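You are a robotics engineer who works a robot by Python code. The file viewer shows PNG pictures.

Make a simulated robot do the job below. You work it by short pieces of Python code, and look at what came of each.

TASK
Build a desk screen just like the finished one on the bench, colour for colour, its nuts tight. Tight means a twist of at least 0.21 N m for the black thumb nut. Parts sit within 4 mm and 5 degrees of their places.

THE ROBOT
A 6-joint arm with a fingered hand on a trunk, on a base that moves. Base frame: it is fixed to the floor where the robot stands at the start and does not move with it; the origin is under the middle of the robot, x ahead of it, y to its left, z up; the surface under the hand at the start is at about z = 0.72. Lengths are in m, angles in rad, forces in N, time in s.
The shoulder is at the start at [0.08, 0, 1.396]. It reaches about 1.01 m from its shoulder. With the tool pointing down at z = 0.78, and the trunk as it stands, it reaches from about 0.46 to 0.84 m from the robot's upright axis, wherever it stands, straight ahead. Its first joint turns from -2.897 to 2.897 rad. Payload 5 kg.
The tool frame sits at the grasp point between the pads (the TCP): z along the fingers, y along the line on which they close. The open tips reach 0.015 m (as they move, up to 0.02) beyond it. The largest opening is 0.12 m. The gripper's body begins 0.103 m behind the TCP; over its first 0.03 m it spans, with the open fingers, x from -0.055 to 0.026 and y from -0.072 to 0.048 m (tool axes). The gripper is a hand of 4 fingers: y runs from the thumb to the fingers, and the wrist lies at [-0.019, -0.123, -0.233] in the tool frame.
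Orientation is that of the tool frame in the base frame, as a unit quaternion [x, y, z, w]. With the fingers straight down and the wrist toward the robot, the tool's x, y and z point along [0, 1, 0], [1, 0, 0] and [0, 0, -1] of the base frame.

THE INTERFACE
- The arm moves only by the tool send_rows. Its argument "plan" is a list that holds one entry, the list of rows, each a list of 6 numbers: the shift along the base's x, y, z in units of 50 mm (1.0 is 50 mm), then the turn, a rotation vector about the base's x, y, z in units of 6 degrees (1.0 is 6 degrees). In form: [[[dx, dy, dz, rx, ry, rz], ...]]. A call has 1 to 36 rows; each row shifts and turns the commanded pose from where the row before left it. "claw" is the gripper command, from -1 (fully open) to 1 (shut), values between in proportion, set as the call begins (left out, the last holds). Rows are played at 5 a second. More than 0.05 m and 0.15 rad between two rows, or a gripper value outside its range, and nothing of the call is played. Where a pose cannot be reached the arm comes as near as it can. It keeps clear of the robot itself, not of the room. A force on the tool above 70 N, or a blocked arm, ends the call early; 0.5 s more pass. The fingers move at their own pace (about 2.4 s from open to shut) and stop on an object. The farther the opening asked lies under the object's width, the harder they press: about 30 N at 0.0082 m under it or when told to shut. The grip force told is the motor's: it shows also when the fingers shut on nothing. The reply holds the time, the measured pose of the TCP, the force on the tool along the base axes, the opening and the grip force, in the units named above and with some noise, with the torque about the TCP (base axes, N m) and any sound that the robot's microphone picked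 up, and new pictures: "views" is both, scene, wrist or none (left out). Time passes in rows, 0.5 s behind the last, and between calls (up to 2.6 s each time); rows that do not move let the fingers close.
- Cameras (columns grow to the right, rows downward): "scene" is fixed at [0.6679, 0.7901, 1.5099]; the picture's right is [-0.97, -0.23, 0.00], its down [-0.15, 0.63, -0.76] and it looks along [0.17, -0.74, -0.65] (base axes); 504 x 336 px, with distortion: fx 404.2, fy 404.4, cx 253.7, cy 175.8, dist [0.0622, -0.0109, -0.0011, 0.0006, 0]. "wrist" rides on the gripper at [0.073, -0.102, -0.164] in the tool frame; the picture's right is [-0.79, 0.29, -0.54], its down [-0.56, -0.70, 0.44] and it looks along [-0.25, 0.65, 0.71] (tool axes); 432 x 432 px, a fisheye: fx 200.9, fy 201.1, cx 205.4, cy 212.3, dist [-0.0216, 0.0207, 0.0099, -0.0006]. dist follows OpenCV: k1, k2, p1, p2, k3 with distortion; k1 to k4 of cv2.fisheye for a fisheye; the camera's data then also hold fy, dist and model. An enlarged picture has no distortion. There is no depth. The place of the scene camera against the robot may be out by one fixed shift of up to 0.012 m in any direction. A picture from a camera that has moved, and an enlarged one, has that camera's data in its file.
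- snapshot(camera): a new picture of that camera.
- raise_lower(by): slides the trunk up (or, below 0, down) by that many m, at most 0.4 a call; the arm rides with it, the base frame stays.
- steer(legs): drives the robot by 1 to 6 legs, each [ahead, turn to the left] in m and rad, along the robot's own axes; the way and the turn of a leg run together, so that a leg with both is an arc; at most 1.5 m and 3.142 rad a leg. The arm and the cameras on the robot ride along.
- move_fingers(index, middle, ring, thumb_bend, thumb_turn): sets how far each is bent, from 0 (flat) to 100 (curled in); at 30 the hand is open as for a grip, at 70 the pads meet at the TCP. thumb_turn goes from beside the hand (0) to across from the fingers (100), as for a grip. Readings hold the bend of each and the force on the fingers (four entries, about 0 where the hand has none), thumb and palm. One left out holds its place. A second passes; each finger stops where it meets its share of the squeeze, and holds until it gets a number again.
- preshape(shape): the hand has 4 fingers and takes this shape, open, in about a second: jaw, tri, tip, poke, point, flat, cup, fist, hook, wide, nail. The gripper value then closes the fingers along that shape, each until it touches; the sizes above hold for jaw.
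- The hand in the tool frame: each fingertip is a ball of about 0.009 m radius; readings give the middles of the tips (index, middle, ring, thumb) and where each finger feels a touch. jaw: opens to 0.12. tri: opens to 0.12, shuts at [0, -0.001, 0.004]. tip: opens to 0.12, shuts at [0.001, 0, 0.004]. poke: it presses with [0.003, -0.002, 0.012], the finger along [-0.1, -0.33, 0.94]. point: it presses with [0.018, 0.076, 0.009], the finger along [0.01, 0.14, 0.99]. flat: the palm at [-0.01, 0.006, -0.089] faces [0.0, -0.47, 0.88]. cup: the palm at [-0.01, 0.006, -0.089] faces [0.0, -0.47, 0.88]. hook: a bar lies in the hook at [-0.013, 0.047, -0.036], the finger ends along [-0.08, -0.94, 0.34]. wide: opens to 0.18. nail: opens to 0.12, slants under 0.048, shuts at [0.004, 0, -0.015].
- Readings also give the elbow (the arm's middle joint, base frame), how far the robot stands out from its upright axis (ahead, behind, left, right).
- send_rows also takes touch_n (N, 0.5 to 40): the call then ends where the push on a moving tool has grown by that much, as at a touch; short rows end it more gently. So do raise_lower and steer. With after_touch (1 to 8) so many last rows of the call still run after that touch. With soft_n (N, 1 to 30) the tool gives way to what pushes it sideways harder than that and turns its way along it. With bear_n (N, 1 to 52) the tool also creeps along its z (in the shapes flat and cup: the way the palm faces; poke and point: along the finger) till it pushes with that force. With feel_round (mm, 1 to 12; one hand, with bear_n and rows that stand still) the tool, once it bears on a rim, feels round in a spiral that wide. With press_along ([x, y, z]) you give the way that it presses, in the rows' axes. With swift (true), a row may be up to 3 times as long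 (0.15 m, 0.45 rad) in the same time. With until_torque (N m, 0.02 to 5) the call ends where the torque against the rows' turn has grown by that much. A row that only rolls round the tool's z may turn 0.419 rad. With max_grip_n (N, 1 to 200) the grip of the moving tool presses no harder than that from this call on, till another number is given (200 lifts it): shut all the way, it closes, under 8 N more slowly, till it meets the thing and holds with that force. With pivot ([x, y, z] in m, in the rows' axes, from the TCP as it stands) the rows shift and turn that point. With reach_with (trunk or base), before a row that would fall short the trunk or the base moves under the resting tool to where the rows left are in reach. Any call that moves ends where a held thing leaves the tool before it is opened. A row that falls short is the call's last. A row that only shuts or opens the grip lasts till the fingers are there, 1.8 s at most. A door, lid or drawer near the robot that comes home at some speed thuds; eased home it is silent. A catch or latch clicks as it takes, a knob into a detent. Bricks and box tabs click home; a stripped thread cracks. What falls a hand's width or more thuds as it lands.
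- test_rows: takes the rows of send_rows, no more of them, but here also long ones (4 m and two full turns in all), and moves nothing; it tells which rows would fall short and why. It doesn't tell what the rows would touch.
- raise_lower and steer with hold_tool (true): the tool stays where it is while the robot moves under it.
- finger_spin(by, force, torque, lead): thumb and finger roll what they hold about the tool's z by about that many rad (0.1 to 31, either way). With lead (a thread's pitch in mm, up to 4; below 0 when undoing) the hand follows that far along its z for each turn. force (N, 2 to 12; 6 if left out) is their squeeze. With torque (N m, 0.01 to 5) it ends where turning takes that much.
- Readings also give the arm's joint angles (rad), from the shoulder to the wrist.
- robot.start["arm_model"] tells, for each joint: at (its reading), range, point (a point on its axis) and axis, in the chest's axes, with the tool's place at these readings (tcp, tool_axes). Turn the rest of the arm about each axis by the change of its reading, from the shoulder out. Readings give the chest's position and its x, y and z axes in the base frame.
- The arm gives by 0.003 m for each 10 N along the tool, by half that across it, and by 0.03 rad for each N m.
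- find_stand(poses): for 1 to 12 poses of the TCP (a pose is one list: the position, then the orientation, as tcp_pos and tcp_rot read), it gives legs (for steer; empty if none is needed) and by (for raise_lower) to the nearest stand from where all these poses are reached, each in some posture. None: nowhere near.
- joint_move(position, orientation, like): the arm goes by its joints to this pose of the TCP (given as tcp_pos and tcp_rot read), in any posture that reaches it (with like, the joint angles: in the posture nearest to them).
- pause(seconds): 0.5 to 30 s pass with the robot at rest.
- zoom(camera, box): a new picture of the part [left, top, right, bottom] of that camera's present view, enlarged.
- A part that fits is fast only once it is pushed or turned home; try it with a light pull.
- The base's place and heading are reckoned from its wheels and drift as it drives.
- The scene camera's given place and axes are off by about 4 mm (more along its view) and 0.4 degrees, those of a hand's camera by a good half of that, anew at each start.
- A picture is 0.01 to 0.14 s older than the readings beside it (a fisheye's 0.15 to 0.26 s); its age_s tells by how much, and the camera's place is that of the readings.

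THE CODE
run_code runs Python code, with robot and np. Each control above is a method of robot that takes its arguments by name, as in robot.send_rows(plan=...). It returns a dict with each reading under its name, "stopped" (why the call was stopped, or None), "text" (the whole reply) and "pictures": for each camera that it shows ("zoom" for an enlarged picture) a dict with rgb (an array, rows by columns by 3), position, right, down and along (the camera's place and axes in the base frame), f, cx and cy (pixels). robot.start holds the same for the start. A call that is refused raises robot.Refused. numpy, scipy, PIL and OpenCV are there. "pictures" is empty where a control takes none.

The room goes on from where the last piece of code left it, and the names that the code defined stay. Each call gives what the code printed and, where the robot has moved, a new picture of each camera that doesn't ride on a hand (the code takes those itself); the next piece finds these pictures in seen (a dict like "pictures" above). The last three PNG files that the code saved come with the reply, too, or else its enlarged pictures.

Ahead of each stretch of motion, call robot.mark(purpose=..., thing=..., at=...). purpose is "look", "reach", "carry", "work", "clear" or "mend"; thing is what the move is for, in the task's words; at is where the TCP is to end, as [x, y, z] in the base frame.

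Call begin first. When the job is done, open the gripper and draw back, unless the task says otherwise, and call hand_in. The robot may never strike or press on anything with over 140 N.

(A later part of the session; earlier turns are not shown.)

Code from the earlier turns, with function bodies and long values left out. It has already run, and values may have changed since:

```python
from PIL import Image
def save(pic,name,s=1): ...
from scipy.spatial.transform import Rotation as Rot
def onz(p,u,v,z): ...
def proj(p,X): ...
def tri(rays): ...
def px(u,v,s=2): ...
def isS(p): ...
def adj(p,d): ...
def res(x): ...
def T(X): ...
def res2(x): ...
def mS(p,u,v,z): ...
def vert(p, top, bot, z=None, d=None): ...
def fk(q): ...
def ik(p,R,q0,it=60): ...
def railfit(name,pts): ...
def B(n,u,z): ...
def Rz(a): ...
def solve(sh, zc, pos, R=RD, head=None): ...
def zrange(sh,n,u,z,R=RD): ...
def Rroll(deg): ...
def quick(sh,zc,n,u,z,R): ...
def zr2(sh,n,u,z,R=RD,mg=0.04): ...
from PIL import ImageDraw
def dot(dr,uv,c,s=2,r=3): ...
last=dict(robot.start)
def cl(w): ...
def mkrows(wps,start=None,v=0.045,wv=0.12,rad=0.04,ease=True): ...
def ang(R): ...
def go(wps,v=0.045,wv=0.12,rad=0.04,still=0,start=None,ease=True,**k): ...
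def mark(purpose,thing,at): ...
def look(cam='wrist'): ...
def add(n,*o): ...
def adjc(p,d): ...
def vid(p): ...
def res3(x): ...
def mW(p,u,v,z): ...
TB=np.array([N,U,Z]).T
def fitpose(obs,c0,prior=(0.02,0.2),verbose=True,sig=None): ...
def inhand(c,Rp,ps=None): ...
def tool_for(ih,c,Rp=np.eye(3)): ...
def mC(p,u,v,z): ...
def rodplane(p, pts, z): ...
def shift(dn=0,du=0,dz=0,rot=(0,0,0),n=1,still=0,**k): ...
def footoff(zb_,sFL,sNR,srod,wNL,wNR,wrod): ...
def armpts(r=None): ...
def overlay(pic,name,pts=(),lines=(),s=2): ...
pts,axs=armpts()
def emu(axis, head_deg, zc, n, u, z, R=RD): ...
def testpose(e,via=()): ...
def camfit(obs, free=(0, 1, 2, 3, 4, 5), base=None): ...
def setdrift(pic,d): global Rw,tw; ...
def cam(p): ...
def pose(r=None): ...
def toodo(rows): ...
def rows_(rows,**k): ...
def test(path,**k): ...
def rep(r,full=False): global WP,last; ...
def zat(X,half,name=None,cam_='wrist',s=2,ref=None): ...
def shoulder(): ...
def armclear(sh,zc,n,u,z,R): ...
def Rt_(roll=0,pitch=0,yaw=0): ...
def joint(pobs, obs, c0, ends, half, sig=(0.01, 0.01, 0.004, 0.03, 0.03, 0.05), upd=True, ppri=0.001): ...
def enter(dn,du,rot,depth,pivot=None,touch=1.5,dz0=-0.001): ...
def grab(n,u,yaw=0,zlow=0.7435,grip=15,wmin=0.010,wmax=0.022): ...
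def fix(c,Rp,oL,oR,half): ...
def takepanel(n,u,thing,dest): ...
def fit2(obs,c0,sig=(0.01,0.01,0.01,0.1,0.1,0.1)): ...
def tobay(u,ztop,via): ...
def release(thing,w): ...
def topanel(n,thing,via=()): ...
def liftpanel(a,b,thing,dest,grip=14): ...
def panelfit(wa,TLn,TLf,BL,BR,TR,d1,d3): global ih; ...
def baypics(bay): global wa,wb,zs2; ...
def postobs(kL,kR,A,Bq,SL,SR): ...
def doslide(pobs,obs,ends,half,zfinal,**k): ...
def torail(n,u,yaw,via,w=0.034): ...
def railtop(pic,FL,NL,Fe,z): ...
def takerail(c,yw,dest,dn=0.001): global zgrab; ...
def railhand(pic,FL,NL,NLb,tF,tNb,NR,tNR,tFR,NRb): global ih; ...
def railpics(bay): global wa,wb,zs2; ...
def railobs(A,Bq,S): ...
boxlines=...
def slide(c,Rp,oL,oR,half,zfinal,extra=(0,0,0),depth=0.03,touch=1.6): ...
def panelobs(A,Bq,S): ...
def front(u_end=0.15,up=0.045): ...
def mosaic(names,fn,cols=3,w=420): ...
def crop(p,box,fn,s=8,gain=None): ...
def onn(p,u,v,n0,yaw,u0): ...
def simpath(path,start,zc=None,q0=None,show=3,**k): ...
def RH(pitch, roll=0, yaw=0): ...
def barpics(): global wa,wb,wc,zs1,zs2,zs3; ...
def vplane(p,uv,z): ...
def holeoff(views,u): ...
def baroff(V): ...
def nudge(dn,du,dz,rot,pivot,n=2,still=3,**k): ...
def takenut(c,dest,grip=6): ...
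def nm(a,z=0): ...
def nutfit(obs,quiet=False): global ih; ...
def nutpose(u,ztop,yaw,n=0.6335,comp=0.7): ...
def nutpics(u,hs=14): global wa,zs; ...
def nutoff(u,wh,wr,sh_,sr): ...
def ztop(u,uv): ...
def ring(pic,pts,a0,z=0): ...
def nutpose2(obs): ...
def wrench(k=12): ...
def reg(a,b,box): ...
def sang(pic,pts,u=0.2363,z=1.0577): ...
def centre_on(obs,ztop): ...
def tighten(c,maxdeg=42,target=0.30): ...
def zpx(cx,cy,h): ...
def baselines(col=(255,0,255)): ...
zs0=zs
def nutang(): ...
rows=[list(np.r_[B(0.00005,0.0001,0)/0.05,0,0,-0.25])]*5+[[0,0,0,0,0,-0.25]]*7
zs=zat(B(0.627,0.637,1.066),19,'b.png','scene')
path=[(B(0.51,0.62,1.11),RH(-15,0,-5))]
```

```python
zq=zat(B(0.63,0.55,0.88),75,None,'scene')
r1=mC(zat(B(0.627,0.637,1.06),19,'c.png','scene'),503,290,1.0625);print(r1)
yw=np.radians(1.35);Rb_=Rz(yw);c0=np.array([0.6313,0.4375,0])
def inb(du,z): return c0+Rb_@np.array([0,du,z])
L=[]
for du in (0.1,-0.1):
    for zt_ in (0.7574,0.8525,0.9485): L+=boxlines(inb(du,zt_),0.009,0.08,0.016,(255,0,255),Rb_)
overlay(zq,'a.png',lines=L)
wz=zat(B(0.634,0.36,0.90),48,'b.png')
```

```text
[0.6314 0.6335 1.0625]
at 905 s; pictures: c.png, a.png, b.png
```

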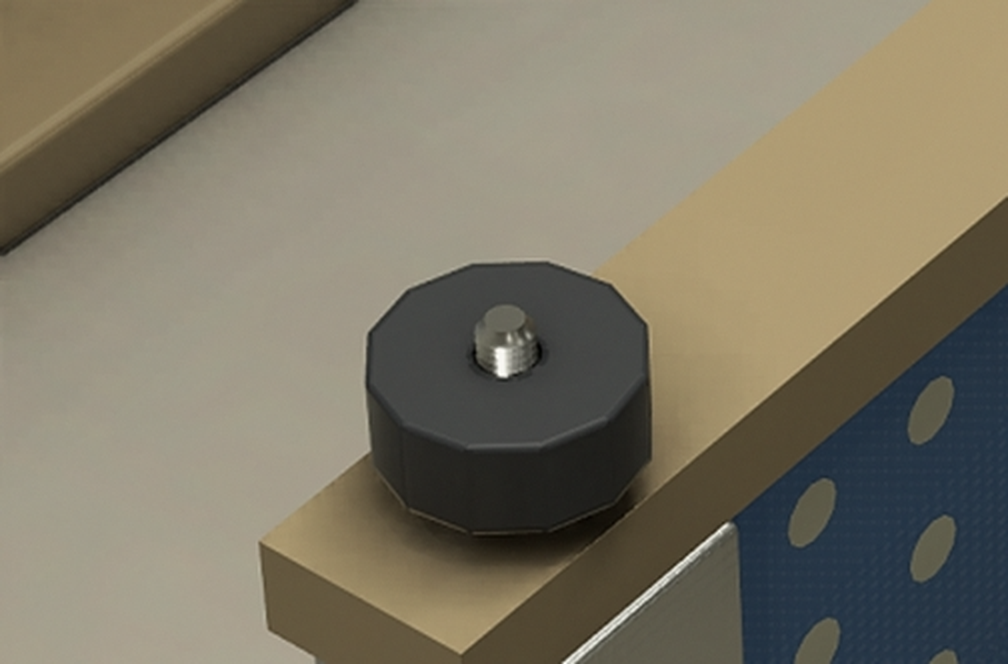

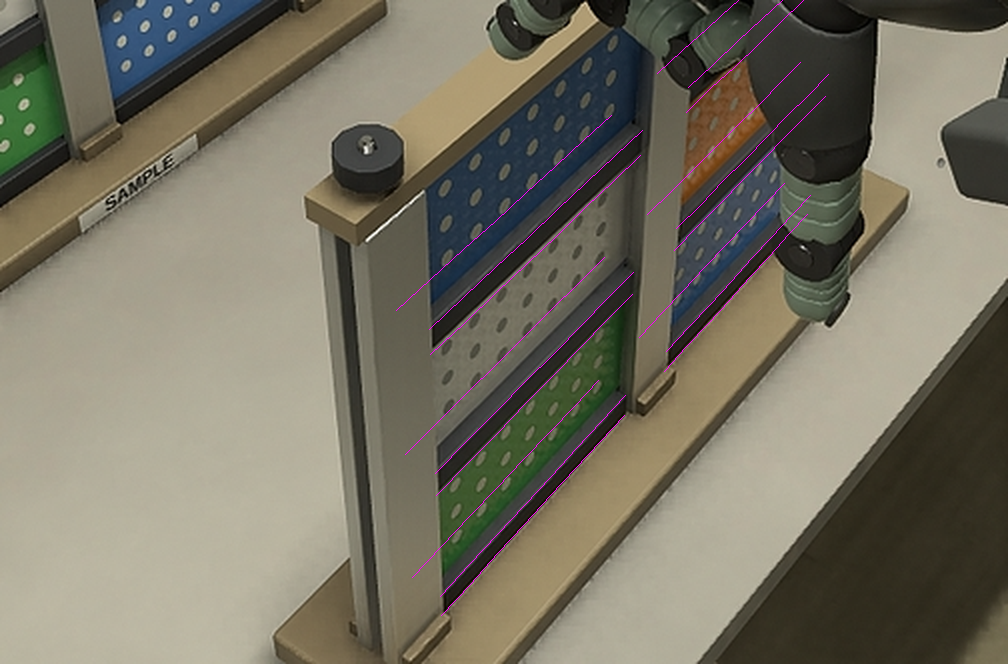

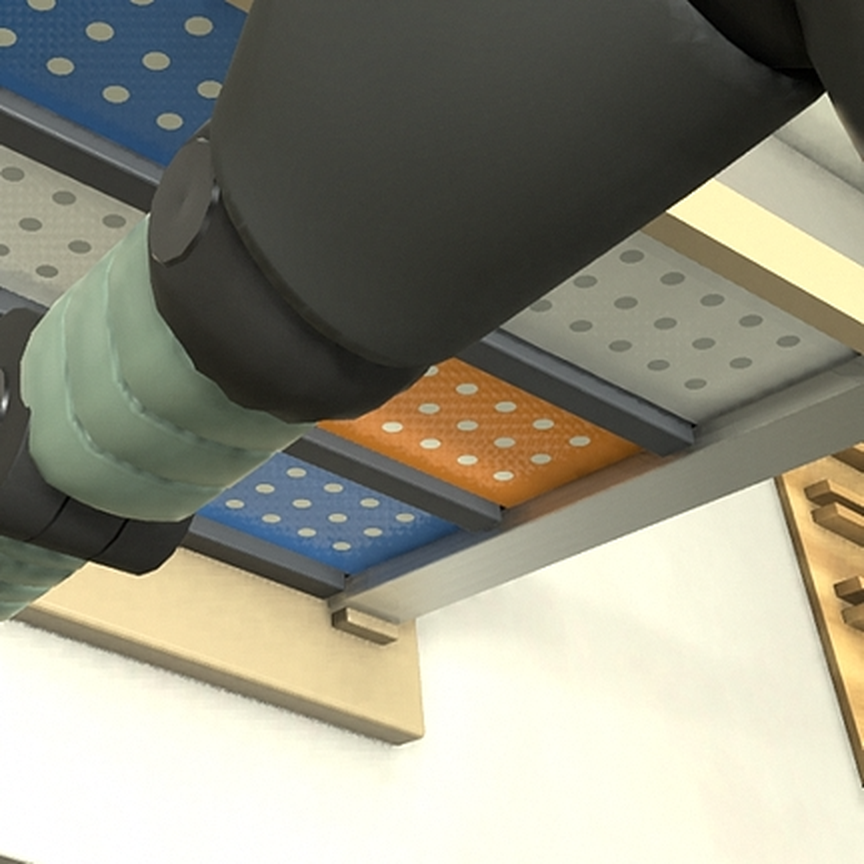

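```python
def edges(cc,phi,col):
    Rr=Rb_@Rot.from_rotvec([0,np.radians(phi),0]).as_matrix();m=cc-np.array([0,0,0.008])
    return [(TB@(m+Rr@[a,0.08,b]),TB@(m+Rr@[a,-0.08,b]),col) for a,b in[(-0.009,0.008),(-0.009,-0.008),(-0.0022,0.008)]]
tiles=[]
for du,zt_,uu,cam_ in [(0.1,0.9485,-0.06,'scene'),(0.1,0.8525,-0.06,'scene'),(-0.1,0.8525,0.04,'scene'),(0.1,0.9485,0.06,'wrist'),(-0.1,0.9485,-0.065,'wrist'),(-0.1,0.8525,-0.065,'wrist')]:
    cc=inb(du,zt_);q=zat(TB@(cc+[-0.009,uu,-0.008]),14 if cam_=='scene' else (16 if du>0 else 10),None,cam_)
    overlay(q,'t.png',lines=edges(cc,0,(255,0,255)),s=1);tiles.append(Image.open('t.png').copy())
M=Image.new('RGB',(1512,770))
for i,im in enumerate(tiles): M.paste(im,(504*(i%3),338*(i//3)))
M.save('a.png')
zr_=zat(B(0.636,0.239,1.058),12,'b.png','scene')
```

```text
at 905 s; pictures: t.png, a.png, b.png
```

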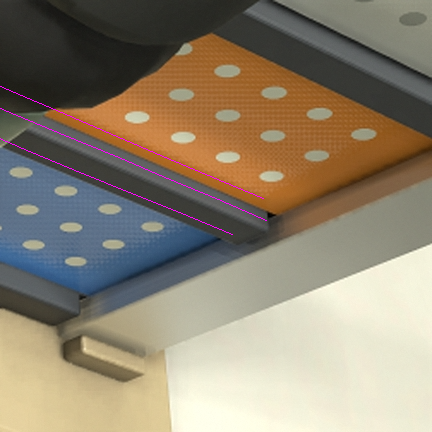

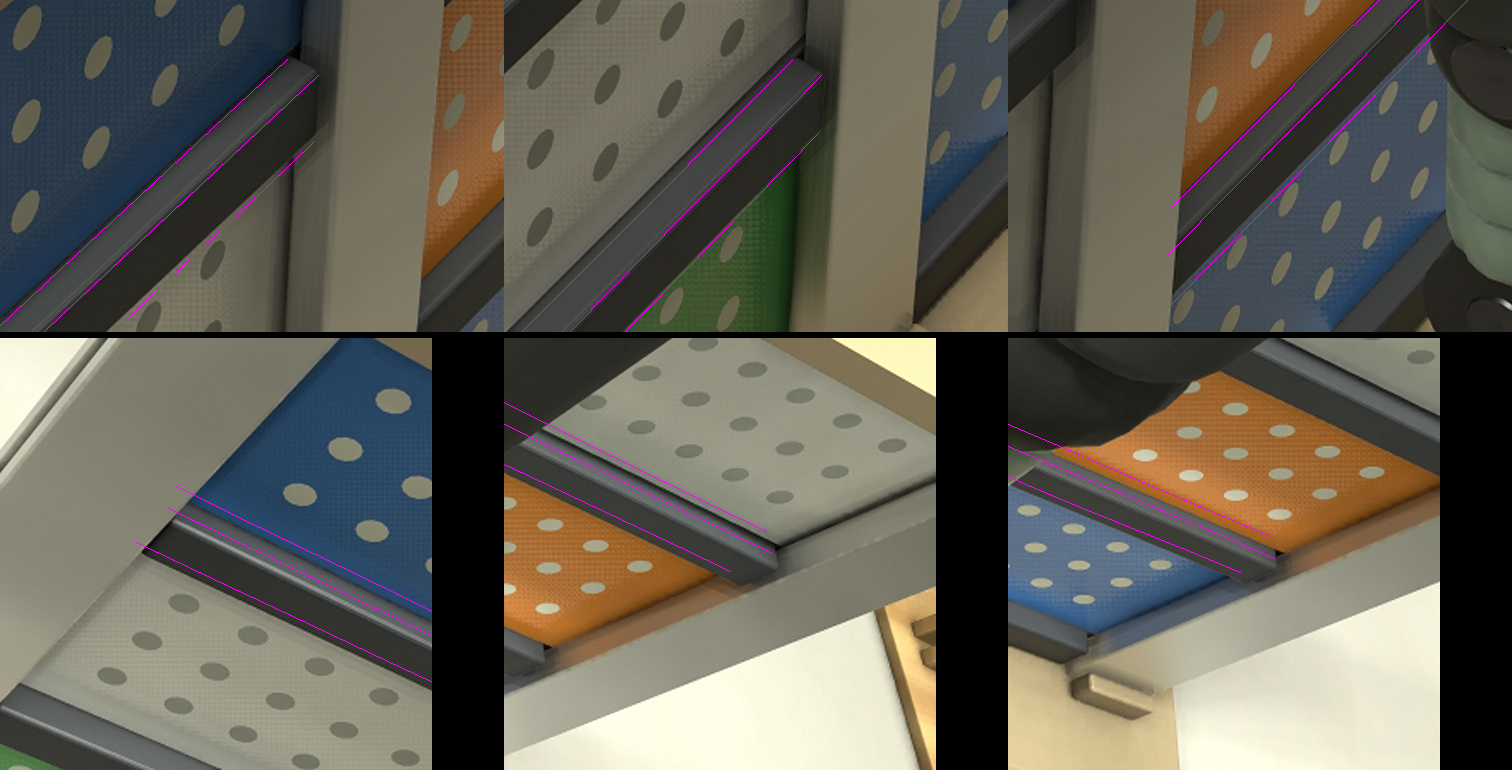

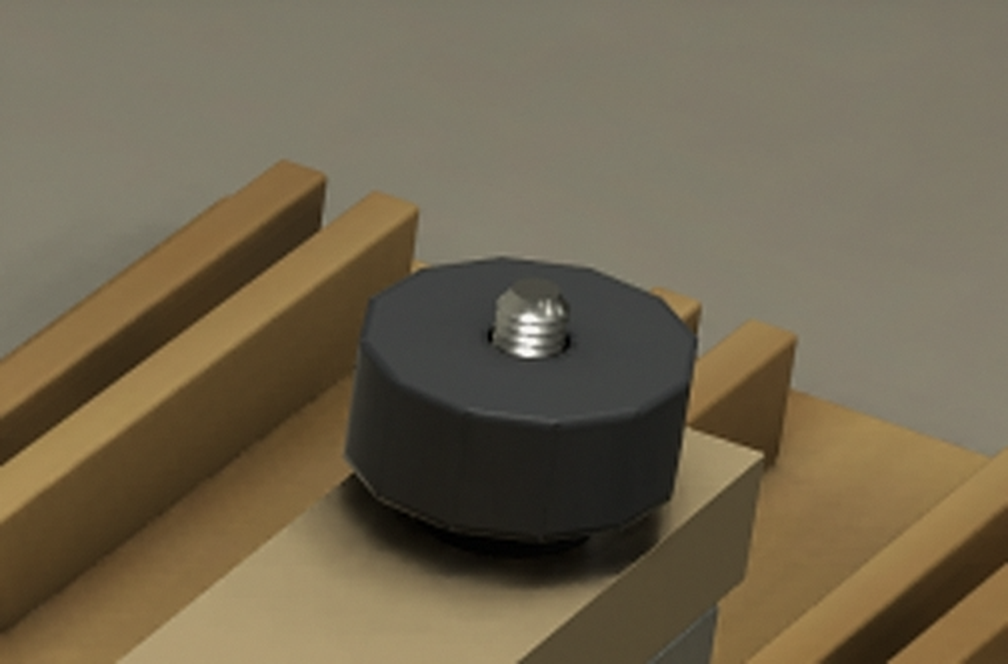

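```python
from scipy.ndimage import map_coordinates, gaussian_filter1d
import matplotlib;matplotlib.use('Agg');import matplotlib.pyplot as plt
fig,axs=plt.subplots(4,2,figsize=(14,12));axs=axs.ravel()
jobs=[(0.1,0.9485,-0.03,'scene'),(0.1,0.8525,-0.03,'scene'),(0.1,0.7574,-0.03,'scene'),(-0.1,0.8525,0.03,'scene'),(0.1,0.9485,0.04,'wrist'),(0.1,0.8525,0.05,'wrist'),(-0.1,0.9485,-0.04,'wrist'),(-0.1,0.8525,-0.05,'wrist')]
for ax_,(du,zt_,uu,cam_) in zip(axs,jobs):
    cc=inb(du,zt_);q=zat(TB@(cc+[-0.009,uu,-0.008]),12,None,cam_);cq=cam(q);g_=q['rgb'].astype(float)
    zz_=np.arange(-0.024,0.020,0.0001);pr=[]
    for u_ in np.linspace(uu-0.012,uu+0.012,25):
        uv=proj(cq,np.array([TB@(cc+Rb_@[-0.009,u_,z_]) for z_ in zz_]));pr.append([map_coordinates(g_[...,k],[uv[:,1],uv[:,0]],order=1,mode='nearest') for k in range(3)])
    pr=np.median(pr,0);v=T(cq['position'])-cc;el=np.degrees(np.arctan2(v[2],-(v@Rb_[:,0])))
    for k,cl_ in enumerate('rgb'): ax_.plot(zz_*1000,pr[k],cl_)
    ax_.set_title(f'{du} {zt_} {cam_} elev {el:.0f}');ax_.set_xticks(np.arange(-24,21,2));ax_.grid()
plt.tight_layout();plt.savefig('a.png',dpi=100)
```

```text
Traceback (most recent call last):
  File "code209", line 2, in <module>
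    import matplotlib;matplotlib.use('Agg');import matplotlib.pyplot as plt
    ^^^^^^^^^^^^^^^^^
ModuleNotFoundError: No module named 'matplotlib'
at 905 s; pictures: none, as the robot has not moved
```

```python
from scipy.ndimage import map_coordinates, gaussian_filter1d
jobs=[(0.1,0.9485,-0.03,'scene'),(0.1,0.8525,-0.03,'scene'),(0.1,0.7574,-0.03,'scene'),(-0.1,0.8525,0.03,'scene'),(0.1,0.9485,0.04,'wrist'),(0.1,0.8525,0.05,'wrist'),(0.1,0.7574,0.05,'wrist'),(-0.1,0.9485,-0.04,'wrist'),(-0.1,0.8525,-0.05,'wrist'),(-0.1,0.7574,-0.05,'wrist')]
zz_=np.arange(-0.026,0.020,0.0001);M=Image.new('RGB',(len(zz_)*3,100*len(jobs)));dr=ImageDraw.Draw(M);PR=[]
for j,(du,zt_,uu,cam_) in enumerate(jobs):
    cc=inb(du,zt_);q=zat(TB@(cc+[-0.009,uu,-0.008]),12,None,cam_);cq=cam(q);g_=q['rgb'].astype(float);pr=[]
    for u_ in np.linspace(uu-0.012,uu+0.012,25):
        uv=proj(cq,np.array([TB@(cc+Rb_@[-0.009,u_,z_]) for z_ in zz_]));pr.append([map_coordinates(g_[...,k],[uv[:,1],uv[:,0]],order=1,mode='nearest') for k in range(3)])
    pr=np.median(pr,0);PR.append(pr);v=T(cq['position'])-cc;el=np.degrees(np.arctan2(v[2],-(v@Rb_[:,0])))
    strip=np.clip(pr.T/170,0,1)**0.7*255
    M.paste(Image.fromarray(np.repeat(strip[None],96,0).astype(np.uint8)).resize((len(zz_)*3,96)),(0,100*j))
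    lum=pr.mean(0);dr.line([(3*i,100*j+95-min(l,130)*0.7) for i,l in enumerate(lum)],fill=(255,0,0))
    dr.text((4,100*j+2),f'{du} {zt_} {cam_} {el:.0f}',fill=(255,255,0))
    gr=np.linalg.norm(np.diff(gaussian_filter1d(pr,2,axis=1),axis=1),axis=0);pk=[i for i in range(1,len(gr)-1) if gr[i]>gr[i-1] and gr[i]>=gr[i+1] and gr[i]>0.8]
    print(du,zt_,cam_,round(el),[(round(zz_[i]*1000,1),round(gr[i],1)) for i in pk])
M.save('a.png')
```

```text
0.1 0.9485 scene 58 [(np.float64(-17.9), np.float64(0.9)), (np.float64(-13.8), np.float64(15.6)), (np.float64(-12.8), np.float64(1.0)), (np.float64(-0.0), np.float64(3.6)), (np.float64(1.5), np.float64(5.9)), (np.float64(2.6), np.float64(2.3)), (np.float64(3.3), np.float64(2.3)), (np.float64(12.1), np.float64(3.3)), (np.float64(13.1), np.float64(5.4))]
0.1 0.8525 scene 62 [(np.float64(-19.9), np.float64(0.9)), (np.float64(-14.9), np.float64(6.9)), (np.float64(-1.1), np.float64(2.3)), (np.float64(0.5), np.float64(4.7)), (np.float64(1.8), np.float64(2.5)), (np.float64(2.6), np.float64(1.9)), (np.float64(15.2), np.float64(1.2)), (np.float64(16.2), np.float64(4.8)), (np.float64(17.2), np.float64(13.6))]
0.1 0.7574 scene 65 [(np.float64(-18.0), np.float64(10.0)), (np.float64(-16.7), np.float64(2.3)), (np.float64(-15.5), np.float64(0.9)), (np.float64(-2.8), np.float64(1.6)), (np.float64(-1.2), np.float64(4.1)), (np.float64(0.4), np.float64(2.5)), (np.float64(1.3), np.float64(1.5)), (np.float64(13.9), np.float64(3.1)), (np.float64(14.8), np.float64(2.3))]
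-0.1 0.8525 scene 62 [(np.float64(-13.3), np.float64(7.4)), (np.float64(0.4), np.float64(2.4)), (np.float64(1.8), np.float64(3.1)), (np.float64(3.2), np.float64(2.1)), (np.float64(4.1), np.float64(1.7)), (np.float64(13.1), np.float64(3.5)), (np.float64(13.9), np.float64(6.6))]
0.1 0.9485 wrist 49 [(np.float64(-24.5), np.float64(1.7)), (np.float64(-21.4), np.float64(1.6)), (np.float64(-20.0), np.float64(0.9)), (np.float64(-19.0), np.float64(16.9)), (np.float64(-18.0), np.float64(1.5)), (np.float64(-5.2), np.float64(5.3)), (np.float64(-3.9), np.float64(12.5)), (np.float64(-2.4), np.float64(9.4)), (np.float64(4.1), np.float64(4.1)), (np.float64(5.1), np.float64(4.9))]
0.1 0.8525 wrist 57 [(np.float64(-23.4), np.float64(1.2)), (np.float64(-20.2), np.float64(7.1)), (np.float64(-6.5), np.float64(3.6)), (np.float64(-5.1), np.float64(8.3)), (np.float64(-4.6), np.float64(8.2)), (np.float64(-3.2), np.float64(9.5)), (np.float64(8.1), np.float64(3.7)), (np.float64(9.4), np.float64(14.3))]
0.1 0.7574 wrist 63 [(np.float64(-23.1), np.float64(9.1)), (np.float64(-20.8), np.float64(0.9)), (np.float64(-6.1), np.float64(6.2)), (np.float64(-4.5), np.float64(6.0)), (np.float64(7.2), np.float64(2.9))]
-0.1 0.9485 wrist 49 [(np.float64(-19.9), np.float64(8.6)), (np.float64(-5.9), np.float64(4.3)), (np.float64(-4.6), np.float64(3.8)), (np.float64(2.8), np.float64(3.9)), (np.float64(3.7), np.float64(4.3)), (np.float64(5.1), np.float64(16.6)), (np.float64(6.3), np.float64(1.3)), (np.float64(9.0), np.float64(0.8))]
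-0.1 0.8525 wrist 57 [(np.float64(-20.2), np.float64(6.4)), (np.float64(-6.2), np.float64(2.2)), (np.float64(-5.2), np.float64(2.8)), (np.float64(5.2), np.float64(5.2)), (np.float64(11.4), np.float64(1.3)), (np.float64(12.5), np.float64(1.2))]
-0.1 0.7574 wrist 63 [(np.float64(-24.0), np.float64(9.8)), (np.float64(-21.7), np.float64(1.1)), (np.float64(-7.9), np.float64(3.4)), (np.float64(7.1), np.float64(2.7)), (np.float64(7.6), np.float64(2.6)), (np.float64(16.7), np.float64(0.8)), (np.float64(17.9), np.float64(1.3))]
at 905 s; pictures: a.png
```

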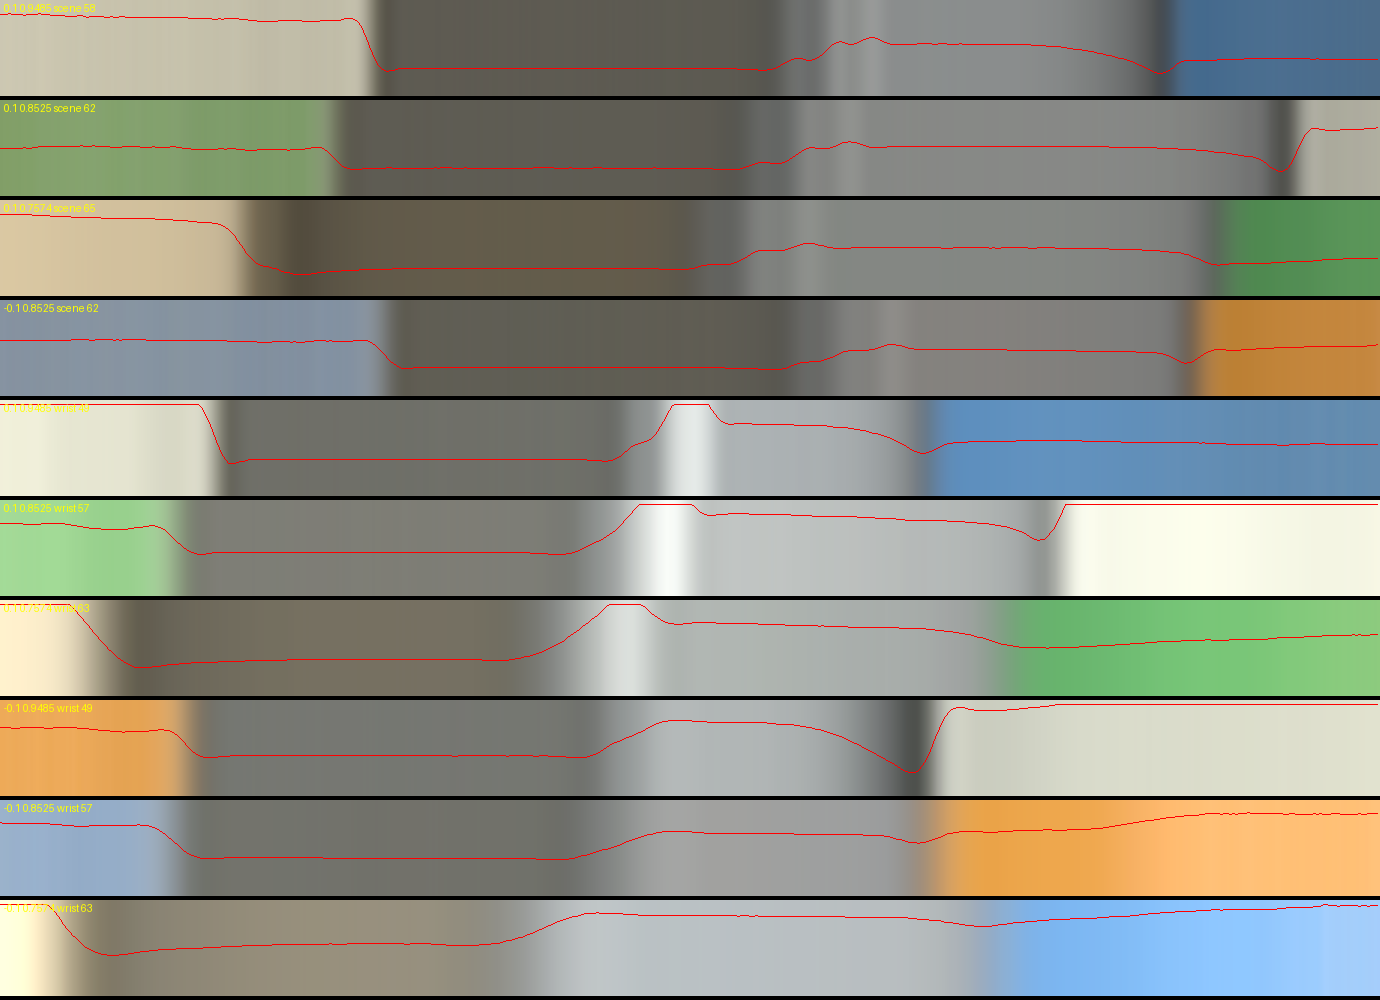

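Request:
hand_in()

```text
Handed in.
```

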